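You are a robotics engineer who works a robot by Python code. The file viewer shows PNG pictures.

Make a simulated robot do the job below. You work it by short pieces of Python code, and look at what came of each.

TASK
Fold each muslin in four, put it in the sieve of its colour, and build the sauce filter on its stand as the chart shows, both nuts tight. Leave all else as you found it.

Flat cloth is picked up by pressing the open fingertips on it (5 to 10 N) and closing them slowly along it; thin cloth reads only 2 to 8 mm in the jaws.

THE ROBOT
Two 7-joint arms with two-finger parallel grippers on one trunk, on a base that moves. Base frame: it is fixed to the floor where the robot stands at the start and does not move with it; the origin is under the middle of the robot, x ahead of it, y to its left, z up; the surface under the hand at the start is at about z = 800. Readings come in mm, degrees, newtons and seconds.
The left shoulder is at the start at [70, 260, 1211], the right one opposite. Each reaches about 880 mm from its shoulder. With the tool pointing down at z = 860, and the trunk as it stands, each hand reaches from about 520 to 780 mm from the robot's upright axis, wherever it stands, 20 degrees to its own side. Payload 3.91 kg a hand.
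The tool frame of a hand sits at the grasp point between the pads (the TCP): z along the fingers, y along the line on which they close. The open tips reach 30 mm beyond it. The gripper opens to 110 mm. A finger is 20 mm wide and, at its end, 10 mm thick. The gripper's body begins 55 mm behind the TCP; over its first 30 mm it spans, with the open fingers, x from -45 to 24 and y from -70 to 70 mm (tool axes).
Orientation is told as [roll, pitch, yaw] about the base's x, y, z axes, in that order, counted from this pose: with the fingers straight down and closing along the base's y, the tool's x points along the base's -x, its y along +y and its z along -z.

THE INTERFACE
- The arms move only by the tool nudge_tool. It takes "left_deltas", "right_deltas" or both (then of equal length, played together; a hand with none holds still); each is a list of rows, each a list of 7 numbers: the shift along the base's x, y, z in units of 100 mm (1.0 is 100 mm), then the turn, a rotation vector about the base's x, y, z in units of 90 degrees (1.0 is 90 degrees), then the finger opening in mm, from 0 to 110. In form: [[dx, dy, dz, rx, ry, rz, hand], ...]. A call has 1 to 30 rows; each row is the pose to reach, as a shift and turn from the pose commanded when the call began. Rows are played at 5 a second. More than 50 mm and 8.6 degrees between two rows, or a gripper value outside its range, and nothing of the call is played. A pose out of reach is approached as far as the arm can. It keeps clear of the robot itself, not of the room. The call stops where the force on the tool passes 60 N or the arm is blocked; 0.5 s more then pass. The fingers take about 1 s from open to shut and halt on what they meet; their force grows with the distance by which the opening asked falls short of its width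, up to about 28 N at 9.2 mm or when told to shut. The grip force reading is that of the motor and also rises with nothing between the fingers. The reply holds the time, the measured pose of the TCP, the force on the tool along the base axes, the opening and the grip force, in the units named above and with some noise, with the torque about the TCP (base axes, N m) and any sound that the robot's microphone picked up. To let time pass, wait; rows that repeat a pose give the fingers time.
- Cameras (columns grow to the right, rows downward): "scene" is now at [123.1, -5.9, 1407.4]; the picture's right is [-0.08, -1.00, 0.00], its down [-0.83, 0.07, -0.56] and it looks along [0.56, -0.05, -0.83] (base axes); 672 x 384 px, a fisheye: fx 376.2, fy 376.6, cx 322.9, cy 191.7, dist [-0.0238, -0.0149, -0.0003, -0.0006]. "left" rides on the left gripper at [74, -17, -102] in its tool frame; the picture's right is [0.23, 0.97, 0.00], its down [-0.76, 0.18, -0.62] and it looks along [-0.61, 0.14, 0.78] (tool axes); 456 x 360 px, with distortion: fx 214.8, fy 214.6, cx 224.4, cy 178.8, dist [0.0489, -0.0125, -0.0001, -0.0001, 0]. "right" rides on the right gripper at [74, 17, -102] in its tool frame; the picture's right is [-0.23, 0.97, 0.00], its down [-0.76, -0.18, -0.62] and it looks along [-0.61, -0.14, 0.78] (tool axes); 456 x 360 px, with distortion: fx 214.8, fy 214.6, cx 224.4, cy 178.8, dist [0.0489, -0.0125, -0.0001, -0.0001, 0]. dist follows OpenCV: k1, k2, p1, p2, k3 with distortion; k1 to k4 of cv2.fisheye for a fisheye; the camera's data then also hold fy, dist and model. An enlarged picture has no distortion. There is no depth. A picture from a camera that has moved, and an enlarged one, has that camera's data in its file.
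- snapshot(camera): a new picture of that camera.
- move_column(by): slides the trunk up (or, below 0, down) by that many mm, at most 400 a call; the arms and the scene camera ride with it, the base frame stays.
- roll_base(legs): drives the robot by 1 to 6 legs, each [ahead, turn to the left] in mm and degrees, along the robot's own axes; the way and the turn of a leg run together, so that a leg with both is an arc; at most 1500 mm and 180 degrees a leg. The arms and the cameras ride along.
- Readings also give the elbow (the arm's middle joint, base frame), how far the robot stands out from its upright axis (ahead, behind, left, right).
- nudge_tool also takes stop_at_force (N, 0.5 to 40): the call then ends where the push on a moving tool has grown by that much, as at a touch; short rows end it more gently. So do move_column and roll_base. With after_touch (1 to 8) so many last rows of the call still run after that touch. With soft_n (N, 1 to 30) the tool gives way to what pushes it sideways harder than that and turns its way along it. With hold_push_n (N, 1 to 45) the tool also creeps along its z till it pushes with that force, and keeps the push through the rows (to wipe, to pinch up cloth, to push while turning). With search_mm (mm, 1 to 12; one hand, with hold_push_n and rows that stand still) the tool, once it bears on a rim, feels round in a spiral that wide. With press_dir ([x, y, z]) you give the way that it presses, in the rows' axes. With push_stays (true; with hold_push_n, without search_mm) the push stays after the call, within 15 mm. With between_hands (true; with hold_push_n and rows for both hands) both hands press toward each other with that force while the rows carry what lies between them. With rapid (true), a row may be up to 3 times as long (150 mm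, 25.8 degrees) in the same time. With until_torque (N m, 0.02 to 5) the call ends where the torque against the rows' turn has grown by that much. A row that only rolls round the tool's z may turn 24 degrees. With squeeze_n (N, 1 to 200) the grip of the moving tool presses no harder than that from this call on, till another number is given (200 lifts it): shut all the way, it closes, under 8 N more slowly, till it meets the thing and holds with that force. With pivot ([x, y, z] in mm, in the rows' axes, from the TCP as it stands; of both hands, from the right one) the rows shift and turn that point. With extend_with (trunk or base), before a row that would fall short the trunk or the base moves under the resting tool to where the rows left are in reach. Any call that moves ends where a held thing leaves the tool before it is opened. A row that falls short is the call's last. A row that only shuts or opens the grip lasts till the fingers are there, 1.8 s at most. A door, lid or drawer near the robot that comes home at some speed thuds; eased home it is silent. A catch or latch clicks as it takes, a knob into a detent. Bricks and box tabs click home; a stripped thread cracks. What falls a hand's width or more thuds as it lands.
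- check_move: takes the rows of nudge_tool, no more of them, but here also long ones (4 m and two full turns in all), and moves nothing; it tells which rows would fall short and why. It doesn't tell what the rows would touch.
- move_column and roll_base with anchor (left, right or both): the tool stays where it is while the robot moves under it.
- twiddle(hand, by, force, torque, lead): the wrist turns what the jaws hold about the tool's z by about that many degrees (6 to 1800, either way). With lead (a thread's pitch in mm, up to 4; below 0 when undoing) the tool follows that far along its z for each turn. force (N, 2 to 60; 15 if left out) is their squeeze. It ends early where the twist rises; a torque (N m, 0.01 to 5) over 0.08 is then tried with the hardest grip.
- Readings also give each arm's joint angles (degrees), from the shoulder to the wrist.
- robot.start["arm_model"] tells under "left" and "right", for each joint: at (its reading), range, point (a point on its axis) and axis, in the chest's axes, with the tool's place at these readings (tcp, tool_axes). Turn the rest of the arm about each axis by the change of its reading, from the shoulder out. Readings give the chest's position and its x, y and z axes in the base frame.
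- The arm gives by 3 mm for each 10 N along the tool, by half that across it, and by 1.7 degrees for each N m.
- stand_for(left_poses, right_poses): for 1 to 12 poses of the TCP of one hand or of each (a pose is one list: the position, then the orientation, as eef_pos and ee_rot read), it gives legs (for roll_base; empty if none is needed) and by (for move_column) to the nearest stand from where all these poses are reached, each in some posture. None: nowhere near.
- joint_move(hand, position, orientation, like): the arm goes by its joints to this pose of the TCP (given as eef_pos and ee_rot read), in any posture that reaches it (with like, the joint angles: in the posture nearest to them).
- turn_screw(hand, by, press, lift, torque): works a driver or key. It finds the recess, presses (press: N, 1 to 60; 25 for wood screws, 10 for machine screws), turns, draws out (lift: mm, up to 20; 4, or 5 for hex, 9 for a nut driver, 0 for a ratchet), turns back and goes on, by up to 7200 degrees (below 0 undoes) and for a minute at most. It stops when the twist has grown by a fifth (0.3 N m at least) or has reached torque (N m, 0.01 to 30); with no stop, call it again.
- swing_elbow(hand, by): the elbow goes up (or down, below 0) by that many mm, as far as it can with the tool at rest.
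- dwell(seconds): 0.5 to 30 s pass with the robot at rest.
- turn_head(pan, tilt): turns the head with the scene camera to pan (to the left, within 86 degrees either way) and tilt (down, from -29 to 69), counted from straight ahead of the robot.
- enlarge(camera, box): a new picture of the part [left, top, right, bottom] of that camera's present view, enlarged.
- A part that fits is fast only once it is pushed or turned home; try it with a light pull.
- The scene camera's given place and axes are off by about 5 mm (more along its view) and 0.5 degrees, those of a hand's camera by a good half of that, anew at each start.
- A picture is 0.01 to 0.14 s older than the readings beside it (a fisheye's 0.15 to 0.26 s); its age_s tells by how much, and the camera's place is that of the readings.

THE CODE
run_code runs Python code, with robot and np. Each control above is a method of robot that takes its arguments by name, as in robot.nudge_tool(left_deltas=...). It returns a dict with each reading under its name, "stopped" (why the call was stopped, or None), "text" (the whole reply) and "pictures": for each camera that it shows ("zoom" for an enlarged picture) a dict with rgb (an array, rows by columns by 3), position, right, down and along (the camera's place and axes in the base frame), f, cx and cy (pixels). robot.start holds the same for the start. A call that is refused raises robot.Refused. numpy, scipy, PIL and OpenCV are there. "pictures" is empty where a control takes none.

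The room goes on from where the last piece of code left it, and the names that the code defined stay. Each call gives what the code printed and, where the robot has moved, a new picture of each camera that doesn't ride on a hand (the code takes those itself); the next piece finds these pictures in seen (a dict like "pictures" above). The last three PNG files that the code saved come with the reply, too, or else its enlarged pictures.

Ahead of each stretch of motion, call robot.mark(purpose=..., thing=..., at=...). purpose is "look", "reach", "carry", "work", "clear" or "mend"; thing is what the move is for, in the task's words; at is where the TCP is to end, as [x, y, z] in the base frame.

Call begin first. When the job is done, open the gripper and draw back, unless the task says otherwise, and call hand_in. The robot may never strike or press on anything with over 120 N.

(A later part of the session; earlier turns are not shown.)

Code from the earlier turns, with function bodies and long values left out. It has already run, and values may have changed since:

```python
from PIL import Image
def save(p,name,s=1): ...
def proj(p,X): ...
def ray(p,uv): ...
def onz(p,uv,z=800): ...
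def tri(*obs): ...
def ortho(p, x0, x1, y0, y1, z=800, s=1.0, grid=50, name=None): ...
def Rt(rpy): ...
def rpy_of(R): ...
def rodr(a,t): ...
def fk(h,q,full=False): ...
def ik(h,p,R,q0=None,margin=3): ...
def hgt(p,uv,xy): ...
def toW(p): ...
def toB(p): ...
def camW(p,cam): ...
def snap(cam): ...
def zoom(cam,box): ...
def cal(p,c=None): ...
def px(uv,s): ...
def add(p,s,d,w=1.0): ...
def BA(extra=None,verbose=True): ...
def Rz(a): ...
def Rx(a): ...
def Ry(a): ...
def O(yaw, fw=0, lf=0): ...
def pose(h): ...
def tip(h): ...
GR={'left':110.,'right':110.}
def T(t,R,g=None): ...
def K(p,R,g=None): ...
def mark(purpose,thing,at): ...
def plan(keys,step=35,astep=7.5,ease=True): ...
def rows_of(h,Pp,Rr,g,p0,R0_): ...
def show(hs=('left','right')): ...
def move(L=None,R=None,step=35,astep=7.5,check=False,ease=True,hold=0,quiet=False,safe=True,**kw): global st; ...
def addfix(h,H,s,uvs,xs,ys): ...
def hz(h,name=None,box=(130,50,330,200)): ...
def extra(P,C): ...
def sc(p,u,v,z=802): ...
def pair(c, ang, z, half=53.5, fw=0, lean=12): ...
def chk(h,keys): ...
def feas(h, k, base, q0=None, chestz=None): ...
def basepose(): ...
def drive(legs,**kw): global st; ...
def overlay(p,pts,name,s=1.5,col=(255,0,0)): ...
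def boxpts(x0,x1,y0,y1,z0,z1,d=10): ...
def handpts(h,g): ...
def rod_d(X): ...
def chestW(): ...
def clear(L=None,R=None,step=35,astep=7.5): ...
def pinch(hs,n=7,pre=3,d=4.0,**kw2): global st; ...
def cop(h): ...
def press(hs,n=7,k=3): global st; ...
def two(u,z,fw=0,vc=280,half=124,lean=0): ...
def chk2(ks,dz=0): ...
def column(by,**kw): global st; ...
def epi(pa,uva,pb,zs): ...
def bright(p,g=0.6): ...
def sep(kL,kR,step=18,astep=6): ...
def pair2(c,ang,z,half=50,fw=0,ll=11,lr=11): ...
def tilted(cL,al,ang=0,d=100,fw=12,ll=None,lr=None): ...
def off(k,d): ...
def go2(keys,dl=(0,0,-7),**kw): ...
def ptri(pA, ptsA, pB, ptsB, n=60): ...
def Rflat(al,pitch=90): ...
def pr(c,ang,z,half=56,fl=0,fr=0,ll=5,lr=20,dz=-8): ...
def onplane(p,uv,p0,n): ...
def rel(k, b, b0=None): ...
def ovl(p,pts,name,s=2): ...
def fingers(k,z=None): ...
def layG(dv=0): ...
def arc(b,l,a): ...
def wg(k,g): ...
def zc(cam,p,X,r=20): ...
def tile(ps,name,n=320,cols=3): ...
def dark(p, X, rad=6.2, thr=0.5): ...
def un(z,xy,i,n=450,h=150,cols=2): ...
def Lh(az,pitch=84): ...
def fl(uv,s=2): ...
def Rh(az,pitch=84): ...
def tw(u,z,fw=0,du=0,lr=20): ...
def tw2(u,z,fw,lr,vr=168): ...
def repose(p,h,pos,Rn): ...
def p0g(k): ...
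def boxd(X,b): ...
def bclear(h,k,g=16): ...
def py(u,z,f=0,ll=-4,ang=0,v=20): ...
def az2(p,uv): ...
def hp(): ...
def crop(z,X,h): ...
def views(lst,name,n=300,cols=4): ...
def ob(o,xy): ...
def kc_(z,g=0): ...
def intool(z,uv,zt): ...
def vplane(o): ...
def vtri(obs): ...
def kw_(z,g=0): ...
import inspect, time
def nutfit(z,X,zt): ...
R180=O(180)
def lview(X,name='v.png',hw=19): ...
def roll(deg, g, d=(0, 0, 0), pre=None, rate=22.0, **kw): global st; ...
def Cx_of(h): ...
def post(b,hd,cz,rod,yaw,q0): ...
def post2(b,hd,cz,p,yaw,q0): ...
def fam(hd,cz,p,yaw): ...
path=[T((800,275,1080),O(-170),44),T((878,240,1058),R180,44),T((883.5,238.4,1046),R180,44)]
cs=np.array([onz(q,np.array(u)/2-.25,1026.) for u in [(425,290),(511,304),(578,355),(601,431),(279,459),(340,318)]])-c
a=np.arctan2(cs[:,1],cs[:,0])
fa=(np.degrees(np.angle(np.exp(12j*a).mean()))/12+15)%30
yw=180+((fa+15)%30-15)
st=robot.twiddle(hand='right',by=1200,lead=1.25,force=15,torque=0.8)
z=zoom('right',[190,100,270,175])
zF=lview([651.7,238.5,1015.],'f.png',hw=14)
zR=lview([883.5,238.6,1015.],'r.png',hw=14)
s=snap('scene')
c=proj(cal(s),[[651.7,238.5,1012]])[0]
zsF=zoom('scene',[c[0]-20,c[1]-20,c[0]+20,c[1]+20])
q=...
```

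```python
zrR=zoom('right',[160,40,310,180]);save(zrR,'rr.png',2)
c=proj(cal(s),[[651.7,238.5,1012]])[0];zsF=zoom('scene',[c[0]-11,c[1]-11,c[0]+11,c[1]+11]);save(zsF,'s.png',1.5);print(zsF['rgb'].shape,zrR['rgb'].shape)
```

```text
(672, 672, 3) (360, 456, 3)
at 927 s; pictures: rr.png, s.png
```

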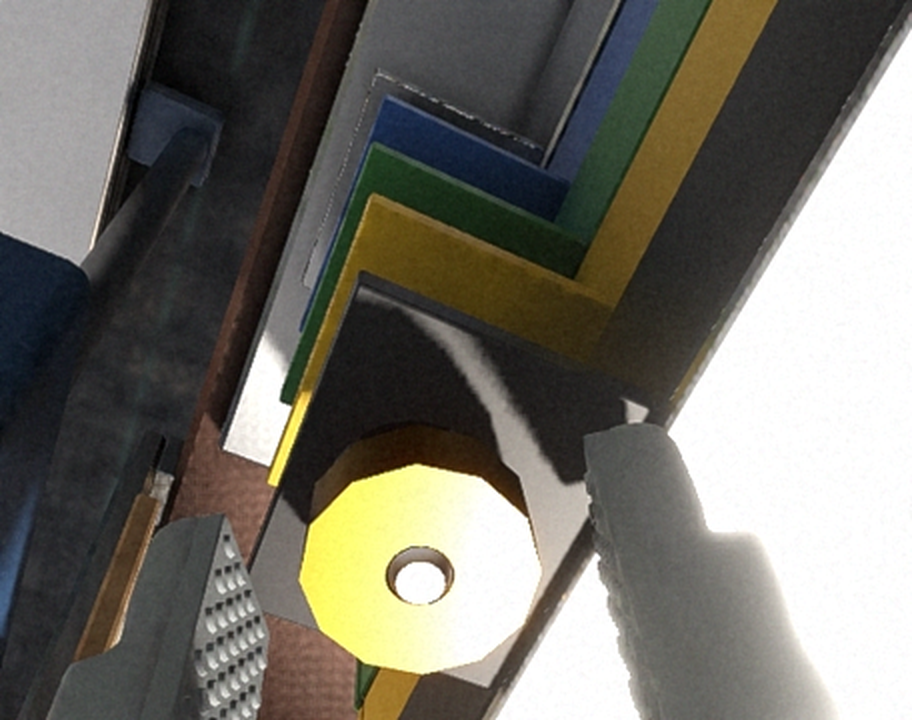

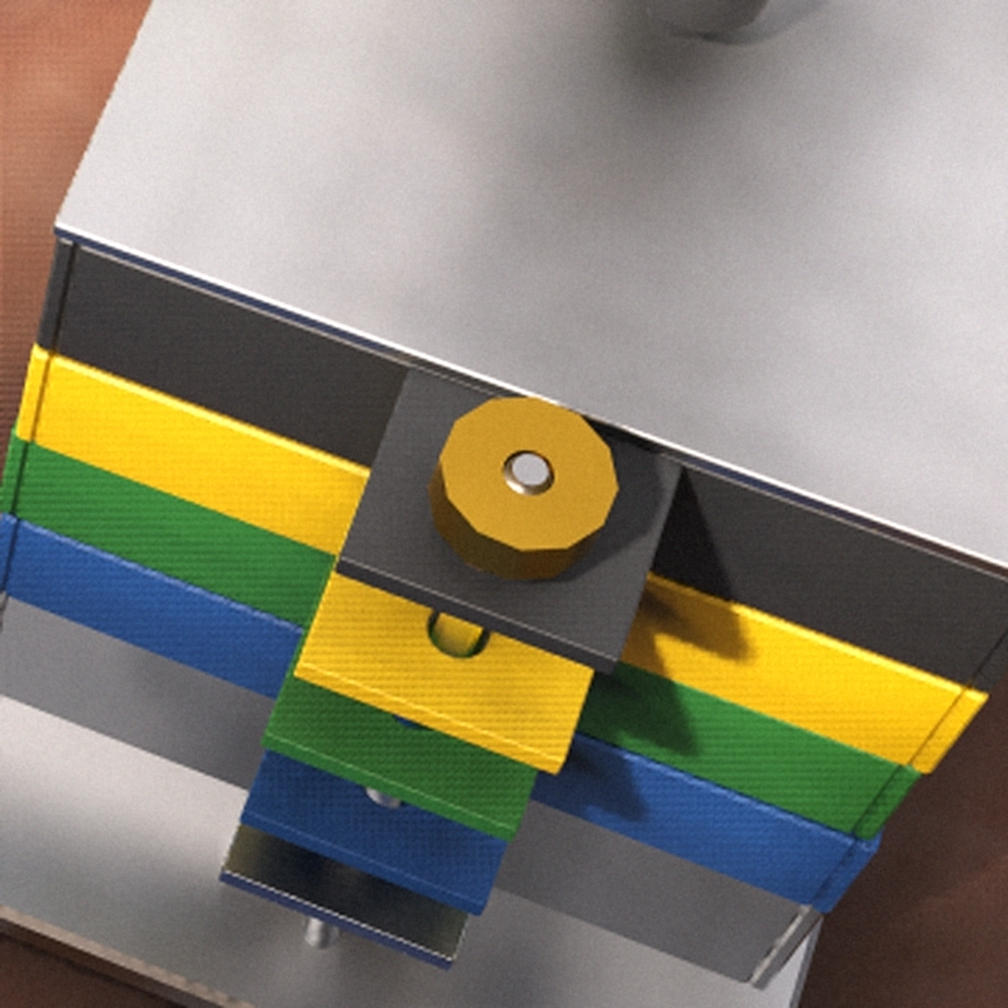

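```python
def fl2(uv): return (np.array([912,720])-1.5-np.array(uv,float))/2
def tri2(*obs):
    A=np.zeros((3,3));b_=np.zeros(3)
    for p_,uv in obs:
        o,d=ray(cal(p_),uv);M=np.eye(3)-np.outer(d,d);A+=M;b_+=M@o
    return np.linalg.solve(A,b_)
print('front',(tri2((zF,fl2((503,226))),(zsF,np.array([528,473])/1.5))-tri2((zF,fl2((852,512))),(zsF,np.array([614,660])/1.5))).round(2))
print('rear',(tri2((zR,fl2((494,255))),(zrR,np.array([420,575])/2))-tri2((zR,fl2((132,410))),(zrR,np.array([235.9,602.3])/2))).round(2))
path=[T((884,238.3,1035),O(126),44),T((862,238,1056),O(132),44),T((680,238,1058),O(176),44),T((652.2,238,1045),O(179),44)]
if move(R=path,check=True):
    mark('reach','front nut',np.array([652.2,238.,1042.5]))
    move(R=path,step=[14,24,36,18])
    time.sleep(0.8)
    z=zoom('right',[180,75,280,165]);save(z,'z.png',2)
    print(proj(cal(z),[[651.9,238.1,1023.5]])*2)
```

```text
front [17.54 24.4  18.94]
rear [-17.83 -25.07  19.  ]
10 rows: every row is in reach
right tcp [ 651.7  237.9 1075.5] tip [ 651.8  237.8 1045.5] rpy [  0.1   0.2 178.8] F [0.5 0.1 0.6] T [-0.01  0.07  0.01] open 44.5 gf 0.1 q [98, 21, -115, 124, -68, -5, 34]
t 929.9 stopped: None ["right joints allow a turn about the tool's z of: [140.0, -200.0]", 'stops so far: 1, the hardest at 73 N'] chest [ 213.  219. 1394.]
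[[427.02032246 441.38525319]]
at 930 s; pictures: scene, z.png
```

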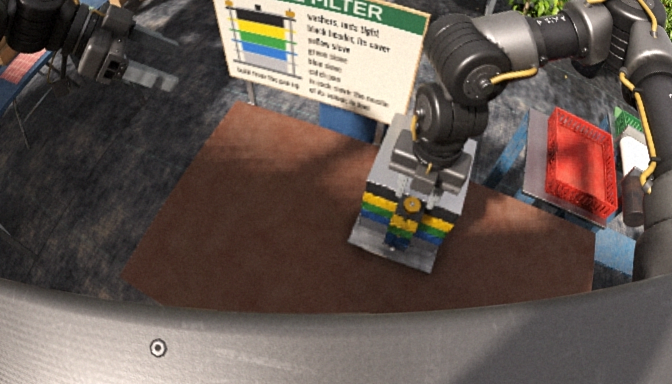

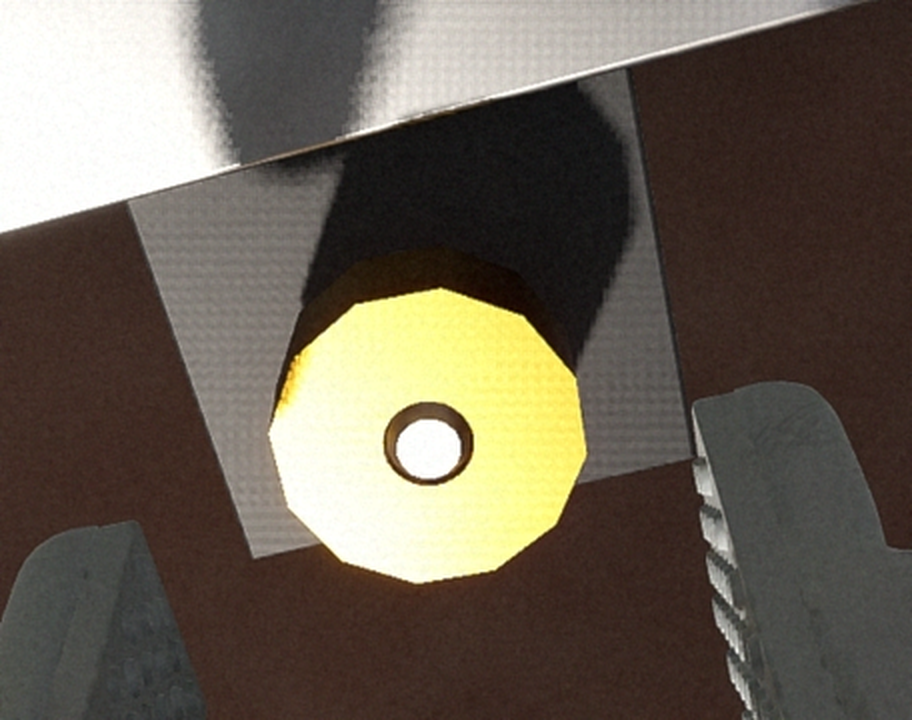

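```python
def flats(z,cuv,cor,zt,s=2):
    q=cal(z);c=onz(q,np.array(cuv)/s-.25,zt);cs=np.array([onz(q,np.array(u)/s-.25,zt) for u in cor])-c
    a=np.arctan2(cs[:,1],cs[:,0]);return c,(np.degrees(np.angle(np.exp(12j*a).mean()))/12+15)%30
c,fa=flats(z,(429,443),[(442,288),(525,316),(577,378),(585,454),(496,571),(419,583),(340,562),(270,433),(355,303)],1023.5)
yw=180+((fa+15)%30-15);print(c,fa,yw)
assert np.linalg.norm(c[:2]-[651.9,238.1])<2
mark('reach','front nut',np.array([c[0],c[1],1042.]))
move(R=[T((c[0],c[1],1030),O(yw),42),T((c[0],c[1],1012),O(yw),40)],step=10)
mark('work','tighten the front nut',np.array([c[0],c[1],1042.]))
st=robot.nudge_tool(right_deltas=[[0,0,0,0,0,0,0]]+[[0,0,0,0,0,-a/90,0] for a in (1.5,4,6.5,9,11,12,12)],squeeze_n=200,until_torque=1.0);GR['right']=0.
show(['right'])
time.sleep(0.5)
z=zoom('right',[190,100,270,175]);save(z,'z.png',2)
```

```text
[ 651.75595763  237.99230296 1023.5       ] 26.721487967649708 176.7214879676497
right tcp [ 652.4  237.9 1041.5] tip [ 652.2  237.9 1011.5] rpy [ -0.1  -0.3 176.9] F [0.3 0.  0.4] T [0.   0.02 0.  ] open 41.6 gf 0.1 q [94, 21, -116, 120, -66, -9, 33]
t 931.3 stopped: None ["right joints allow a turn about the tool's z of: [140.0, -210.0]", 'stops so far: 1, the hardest at 73 N'] chest [ 213.  219. 1394.]
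right tcp [ 652.2  238.1 1041.5] tip [ 652.1  238.1 1011.5] rpy [  0.1  -0.2 165.6] F [ 0.4 -0.7  0.5] T [0.01 0.03 0.4 ] open 28.8 gf 28.2 q [93, 21, -115, 120, -68, -9, 45]
t 934.1 stopped: None ["right joints allow a turn about the tool's z of: [120.0, -220.0]", 'stops so far: 1, the hardest at 73 N'] chest [ 213.  219. 1394.]
at 934 s; pictures: scene, z.png
```

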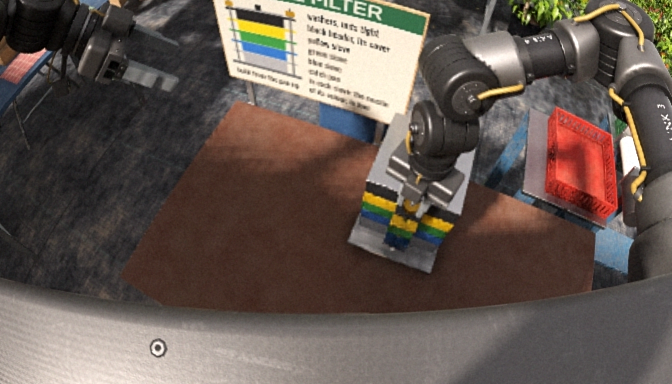

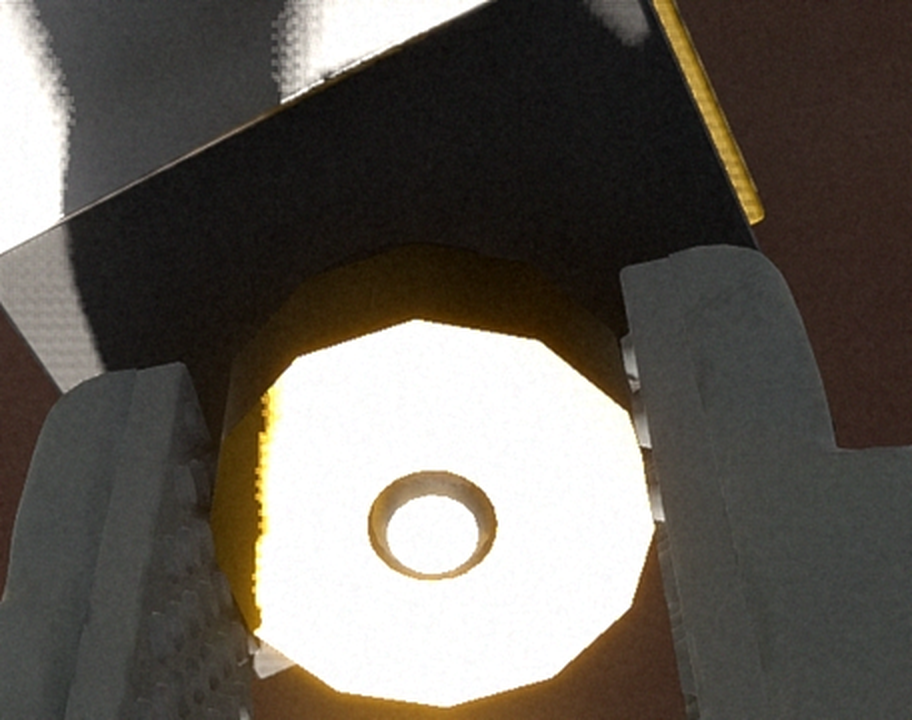

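```python
c2_,fa2=flats(z,(433,524),[(416,320),(540,340),(630,413),(654,522),(556,678),(448,706),(337,692),(299,357)],1023.5);print(c2_,fa,fa2)
if abs((fa2-fa+15)%30-15)<6:
    y0=rpy_of(pose('right')[1])[2]
    mark('clear','front nut',np.array([660.,40.,1150.]))
    st=robot.nudge_tool(right_deltas=[[0,0,0,0,0,0,44]]);GR['right']=44.
    path=[T((652,238,1040),O(y0),50),T((655,205,1085),O(y0),65),T((680,40,1120),O(y0),80)]
    if move(R=path,check=True): move(R=path,step=[16,28,36])
    time.sleep(0.8)
    s=snap('scene');c=proj(cal(s),[[767,238,930]])[0];zs=zoom('scene',[c[0]-95,c[1]-100,c[0]+95,c[1]+90]);save(zs,'s.png',1.5)
    zl=lview([767,238,920.],'v.png',hw=75)
    sr=snap('right');save(sr,'r.png',2)
```

```text
[ 651.90389461  238.08004651 1023.5       ] 26.721487967649708 21.51178973748394
9 rows: every row is in reach
right tcp [ 679.5   39.1 1149.9] tip [ 679.5   39.4 1119.9] rpy [ -0.4  -0.1 165.4] F [ 0.2 -0.2  0.2] T [ 0.02  0.02 -0.02] open 78.8 gf 0.0 q [116, 58, -119, 141, -75, 3, 28]
t 937.1 stopped: None ["right joints allow a turn about the tool's z of: [140.0, -200.0]", 'stops so far: 1, the hardest at 73 N'] chest [ 213.  219. 1392.]
Traceback (most recent call last):
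  File "code332", line 10, in <module>
    zl=lview([767,238,920.],'v.png',hw=75)
  File "code303", line 6, in lview
    z=zoom('left',[c[0]-hw,c[1]-hw*.79,c[0]+hw,c[1]+hw*.79])
  File "code12", line 11, in zoom
    def zoom(cam,box): return camW(robot.enlarge(camera=cam,box=[float(b) for b in box])['pictures']['zoom'],cam)
                                   ~~~~~~~~~~~~~^^^^^^^^^^^^^^^^^^^^^^^^^^^^^^^^^^^^^^^^
Refused: -12.800889558589773 is not a number from 0 to 360
at 937 s; pictures: scene, s.png
```

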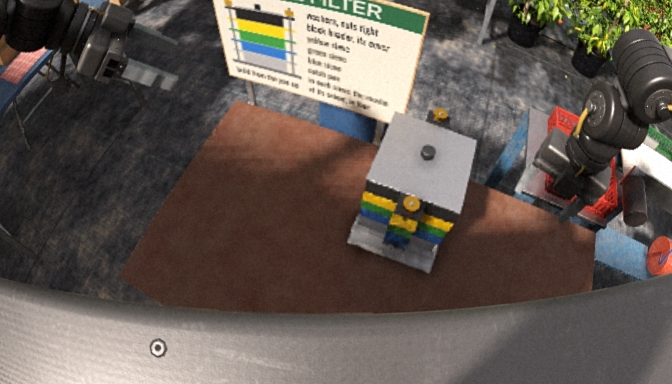

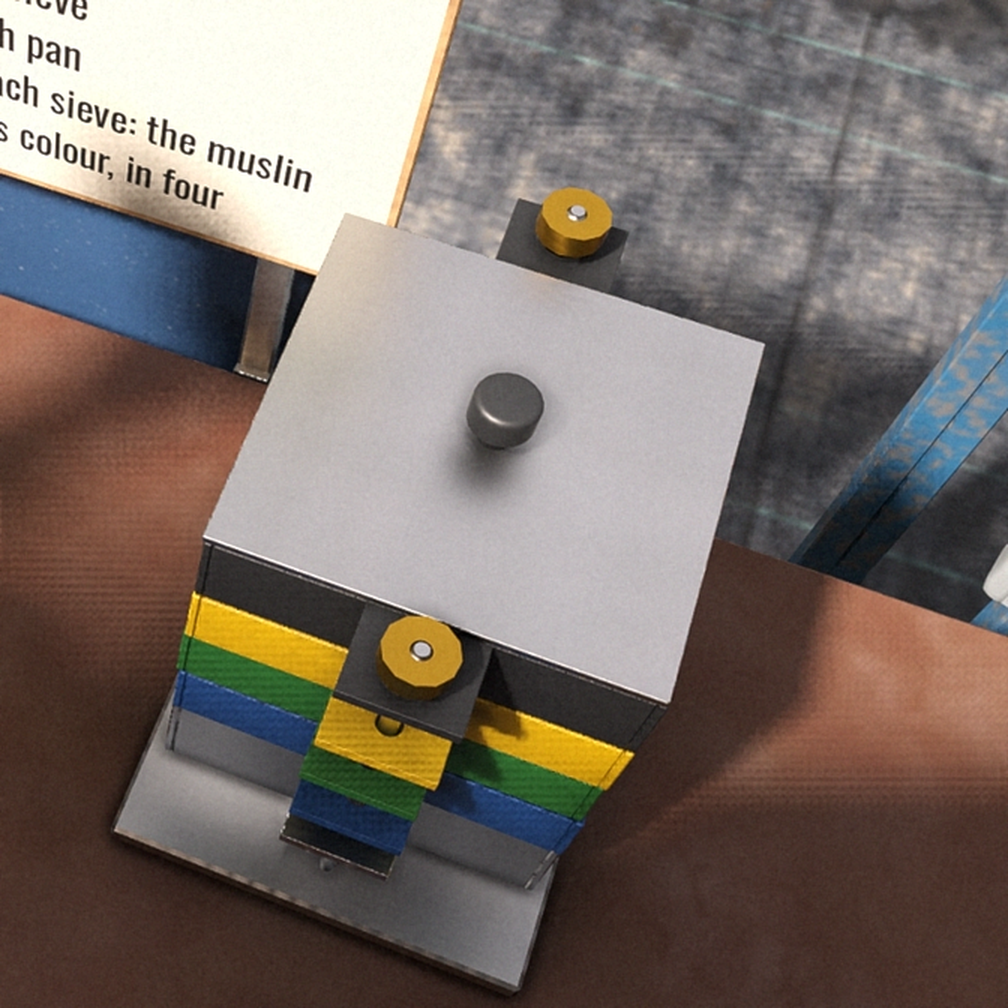

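```python
sl=snap('left');c=proj(cal(sl),[[767,238,920]])[0];print(c)
zl=zoom('left',[c[0]-85,0,c[0]+85,134]);Image.fromarray(zl['rgb'][::-1,::-1]).resize((912,720),Image.LANCZOS).save('v.png')
sr=snap('right');save(sr,'r.png',2)
zc_=zoom('scene',[200,0,440,140]);save(zc_,'c.png',1.5)
show()
```

```text
[190.96524026  46.44911044]
left tcp [ 568.7  613.5 1291.8] tip [ 582.1  597.3 1270.4] rpy [ -0.  -44.6 -50.4] F [-0.3  0.6 -0.5] T [-0.09 -0.05 -0.03] open 71.0 gf 0.0 q [108, 62, -95, 122, -49, 19, 89]
right tcp [ 679.5   39.1 1149.9] tip [ 679.5   39.4 1119.9] rpy [ -0.4  -0.1 165.4] F [ 0.2 -0.2  0.2] T [ 0.02  0.02 -0.02] open 78.8 gf 0.0 q [116, 58, -119, 141, -75, 3, 28]
t 937.1 stopped: None ["right joints allow a turn about the tool's z of: [140.0, -200.0]", 'stops so far: 1, the hardest at 73 N'] chest [ 213.  219. 1392.]
at 937 s; pictures: v.png, r.png, c.png
```

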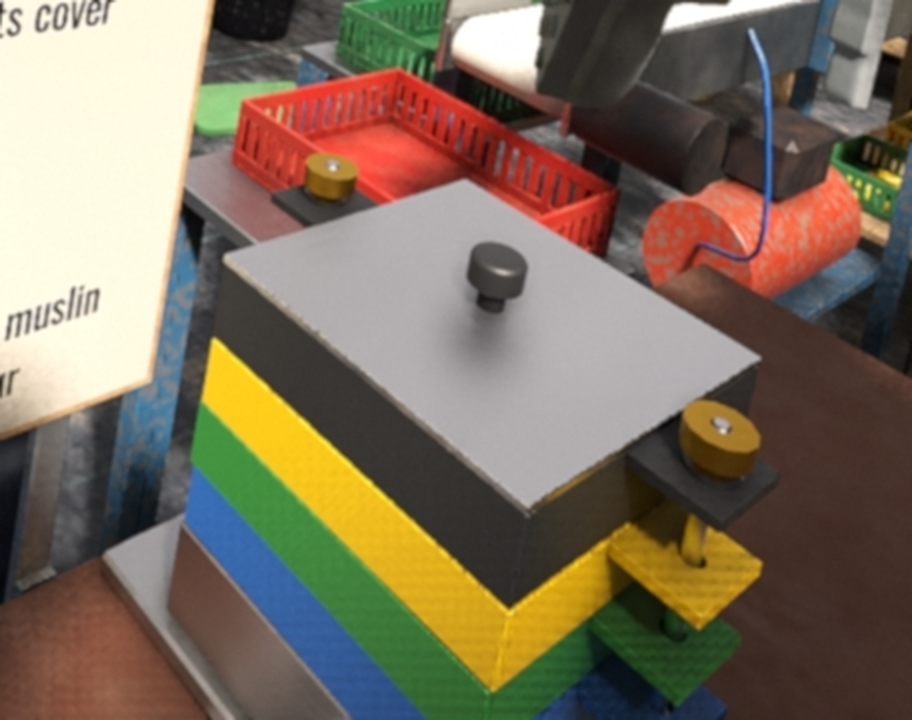

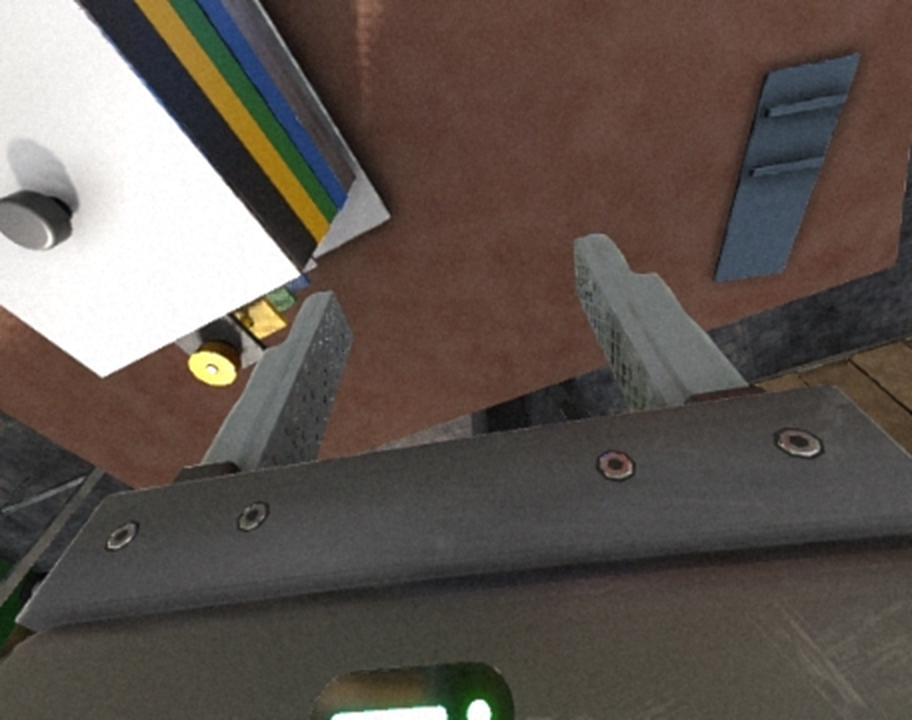

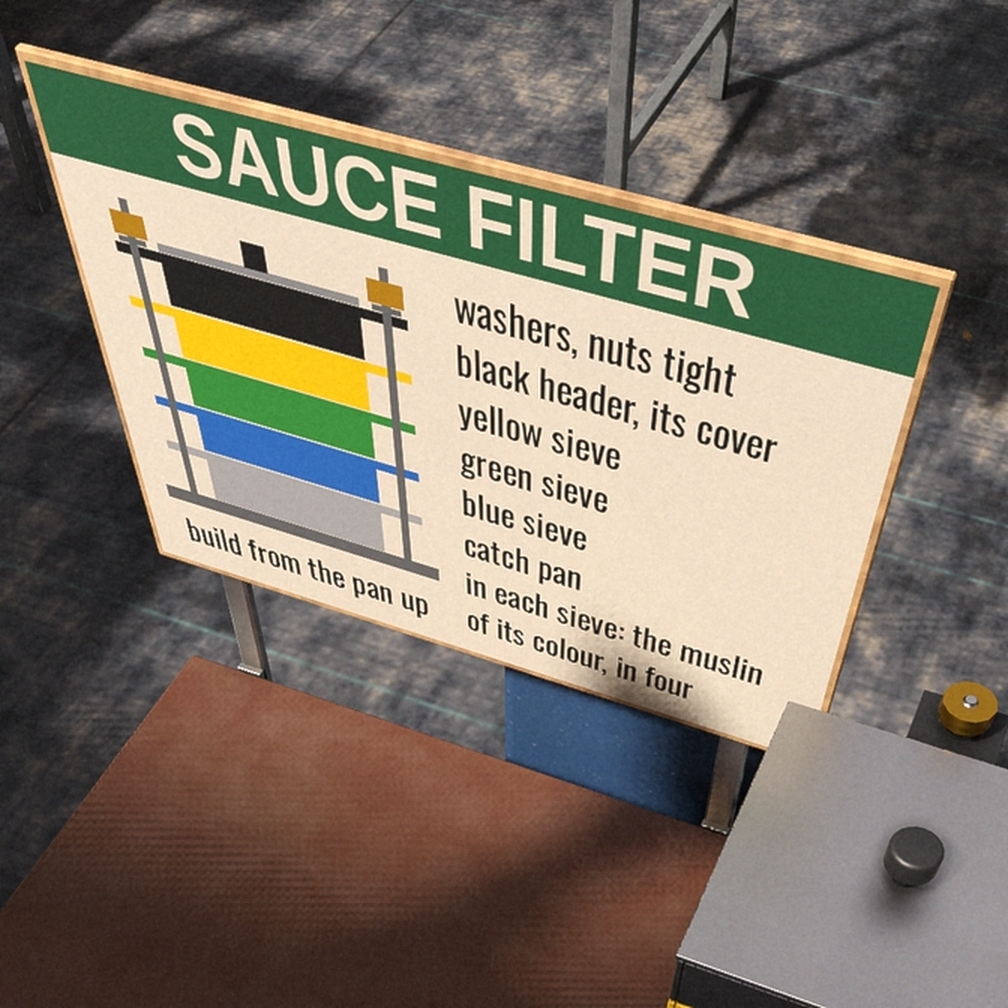

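Request:
hand_in()

```text
Handed in.
```

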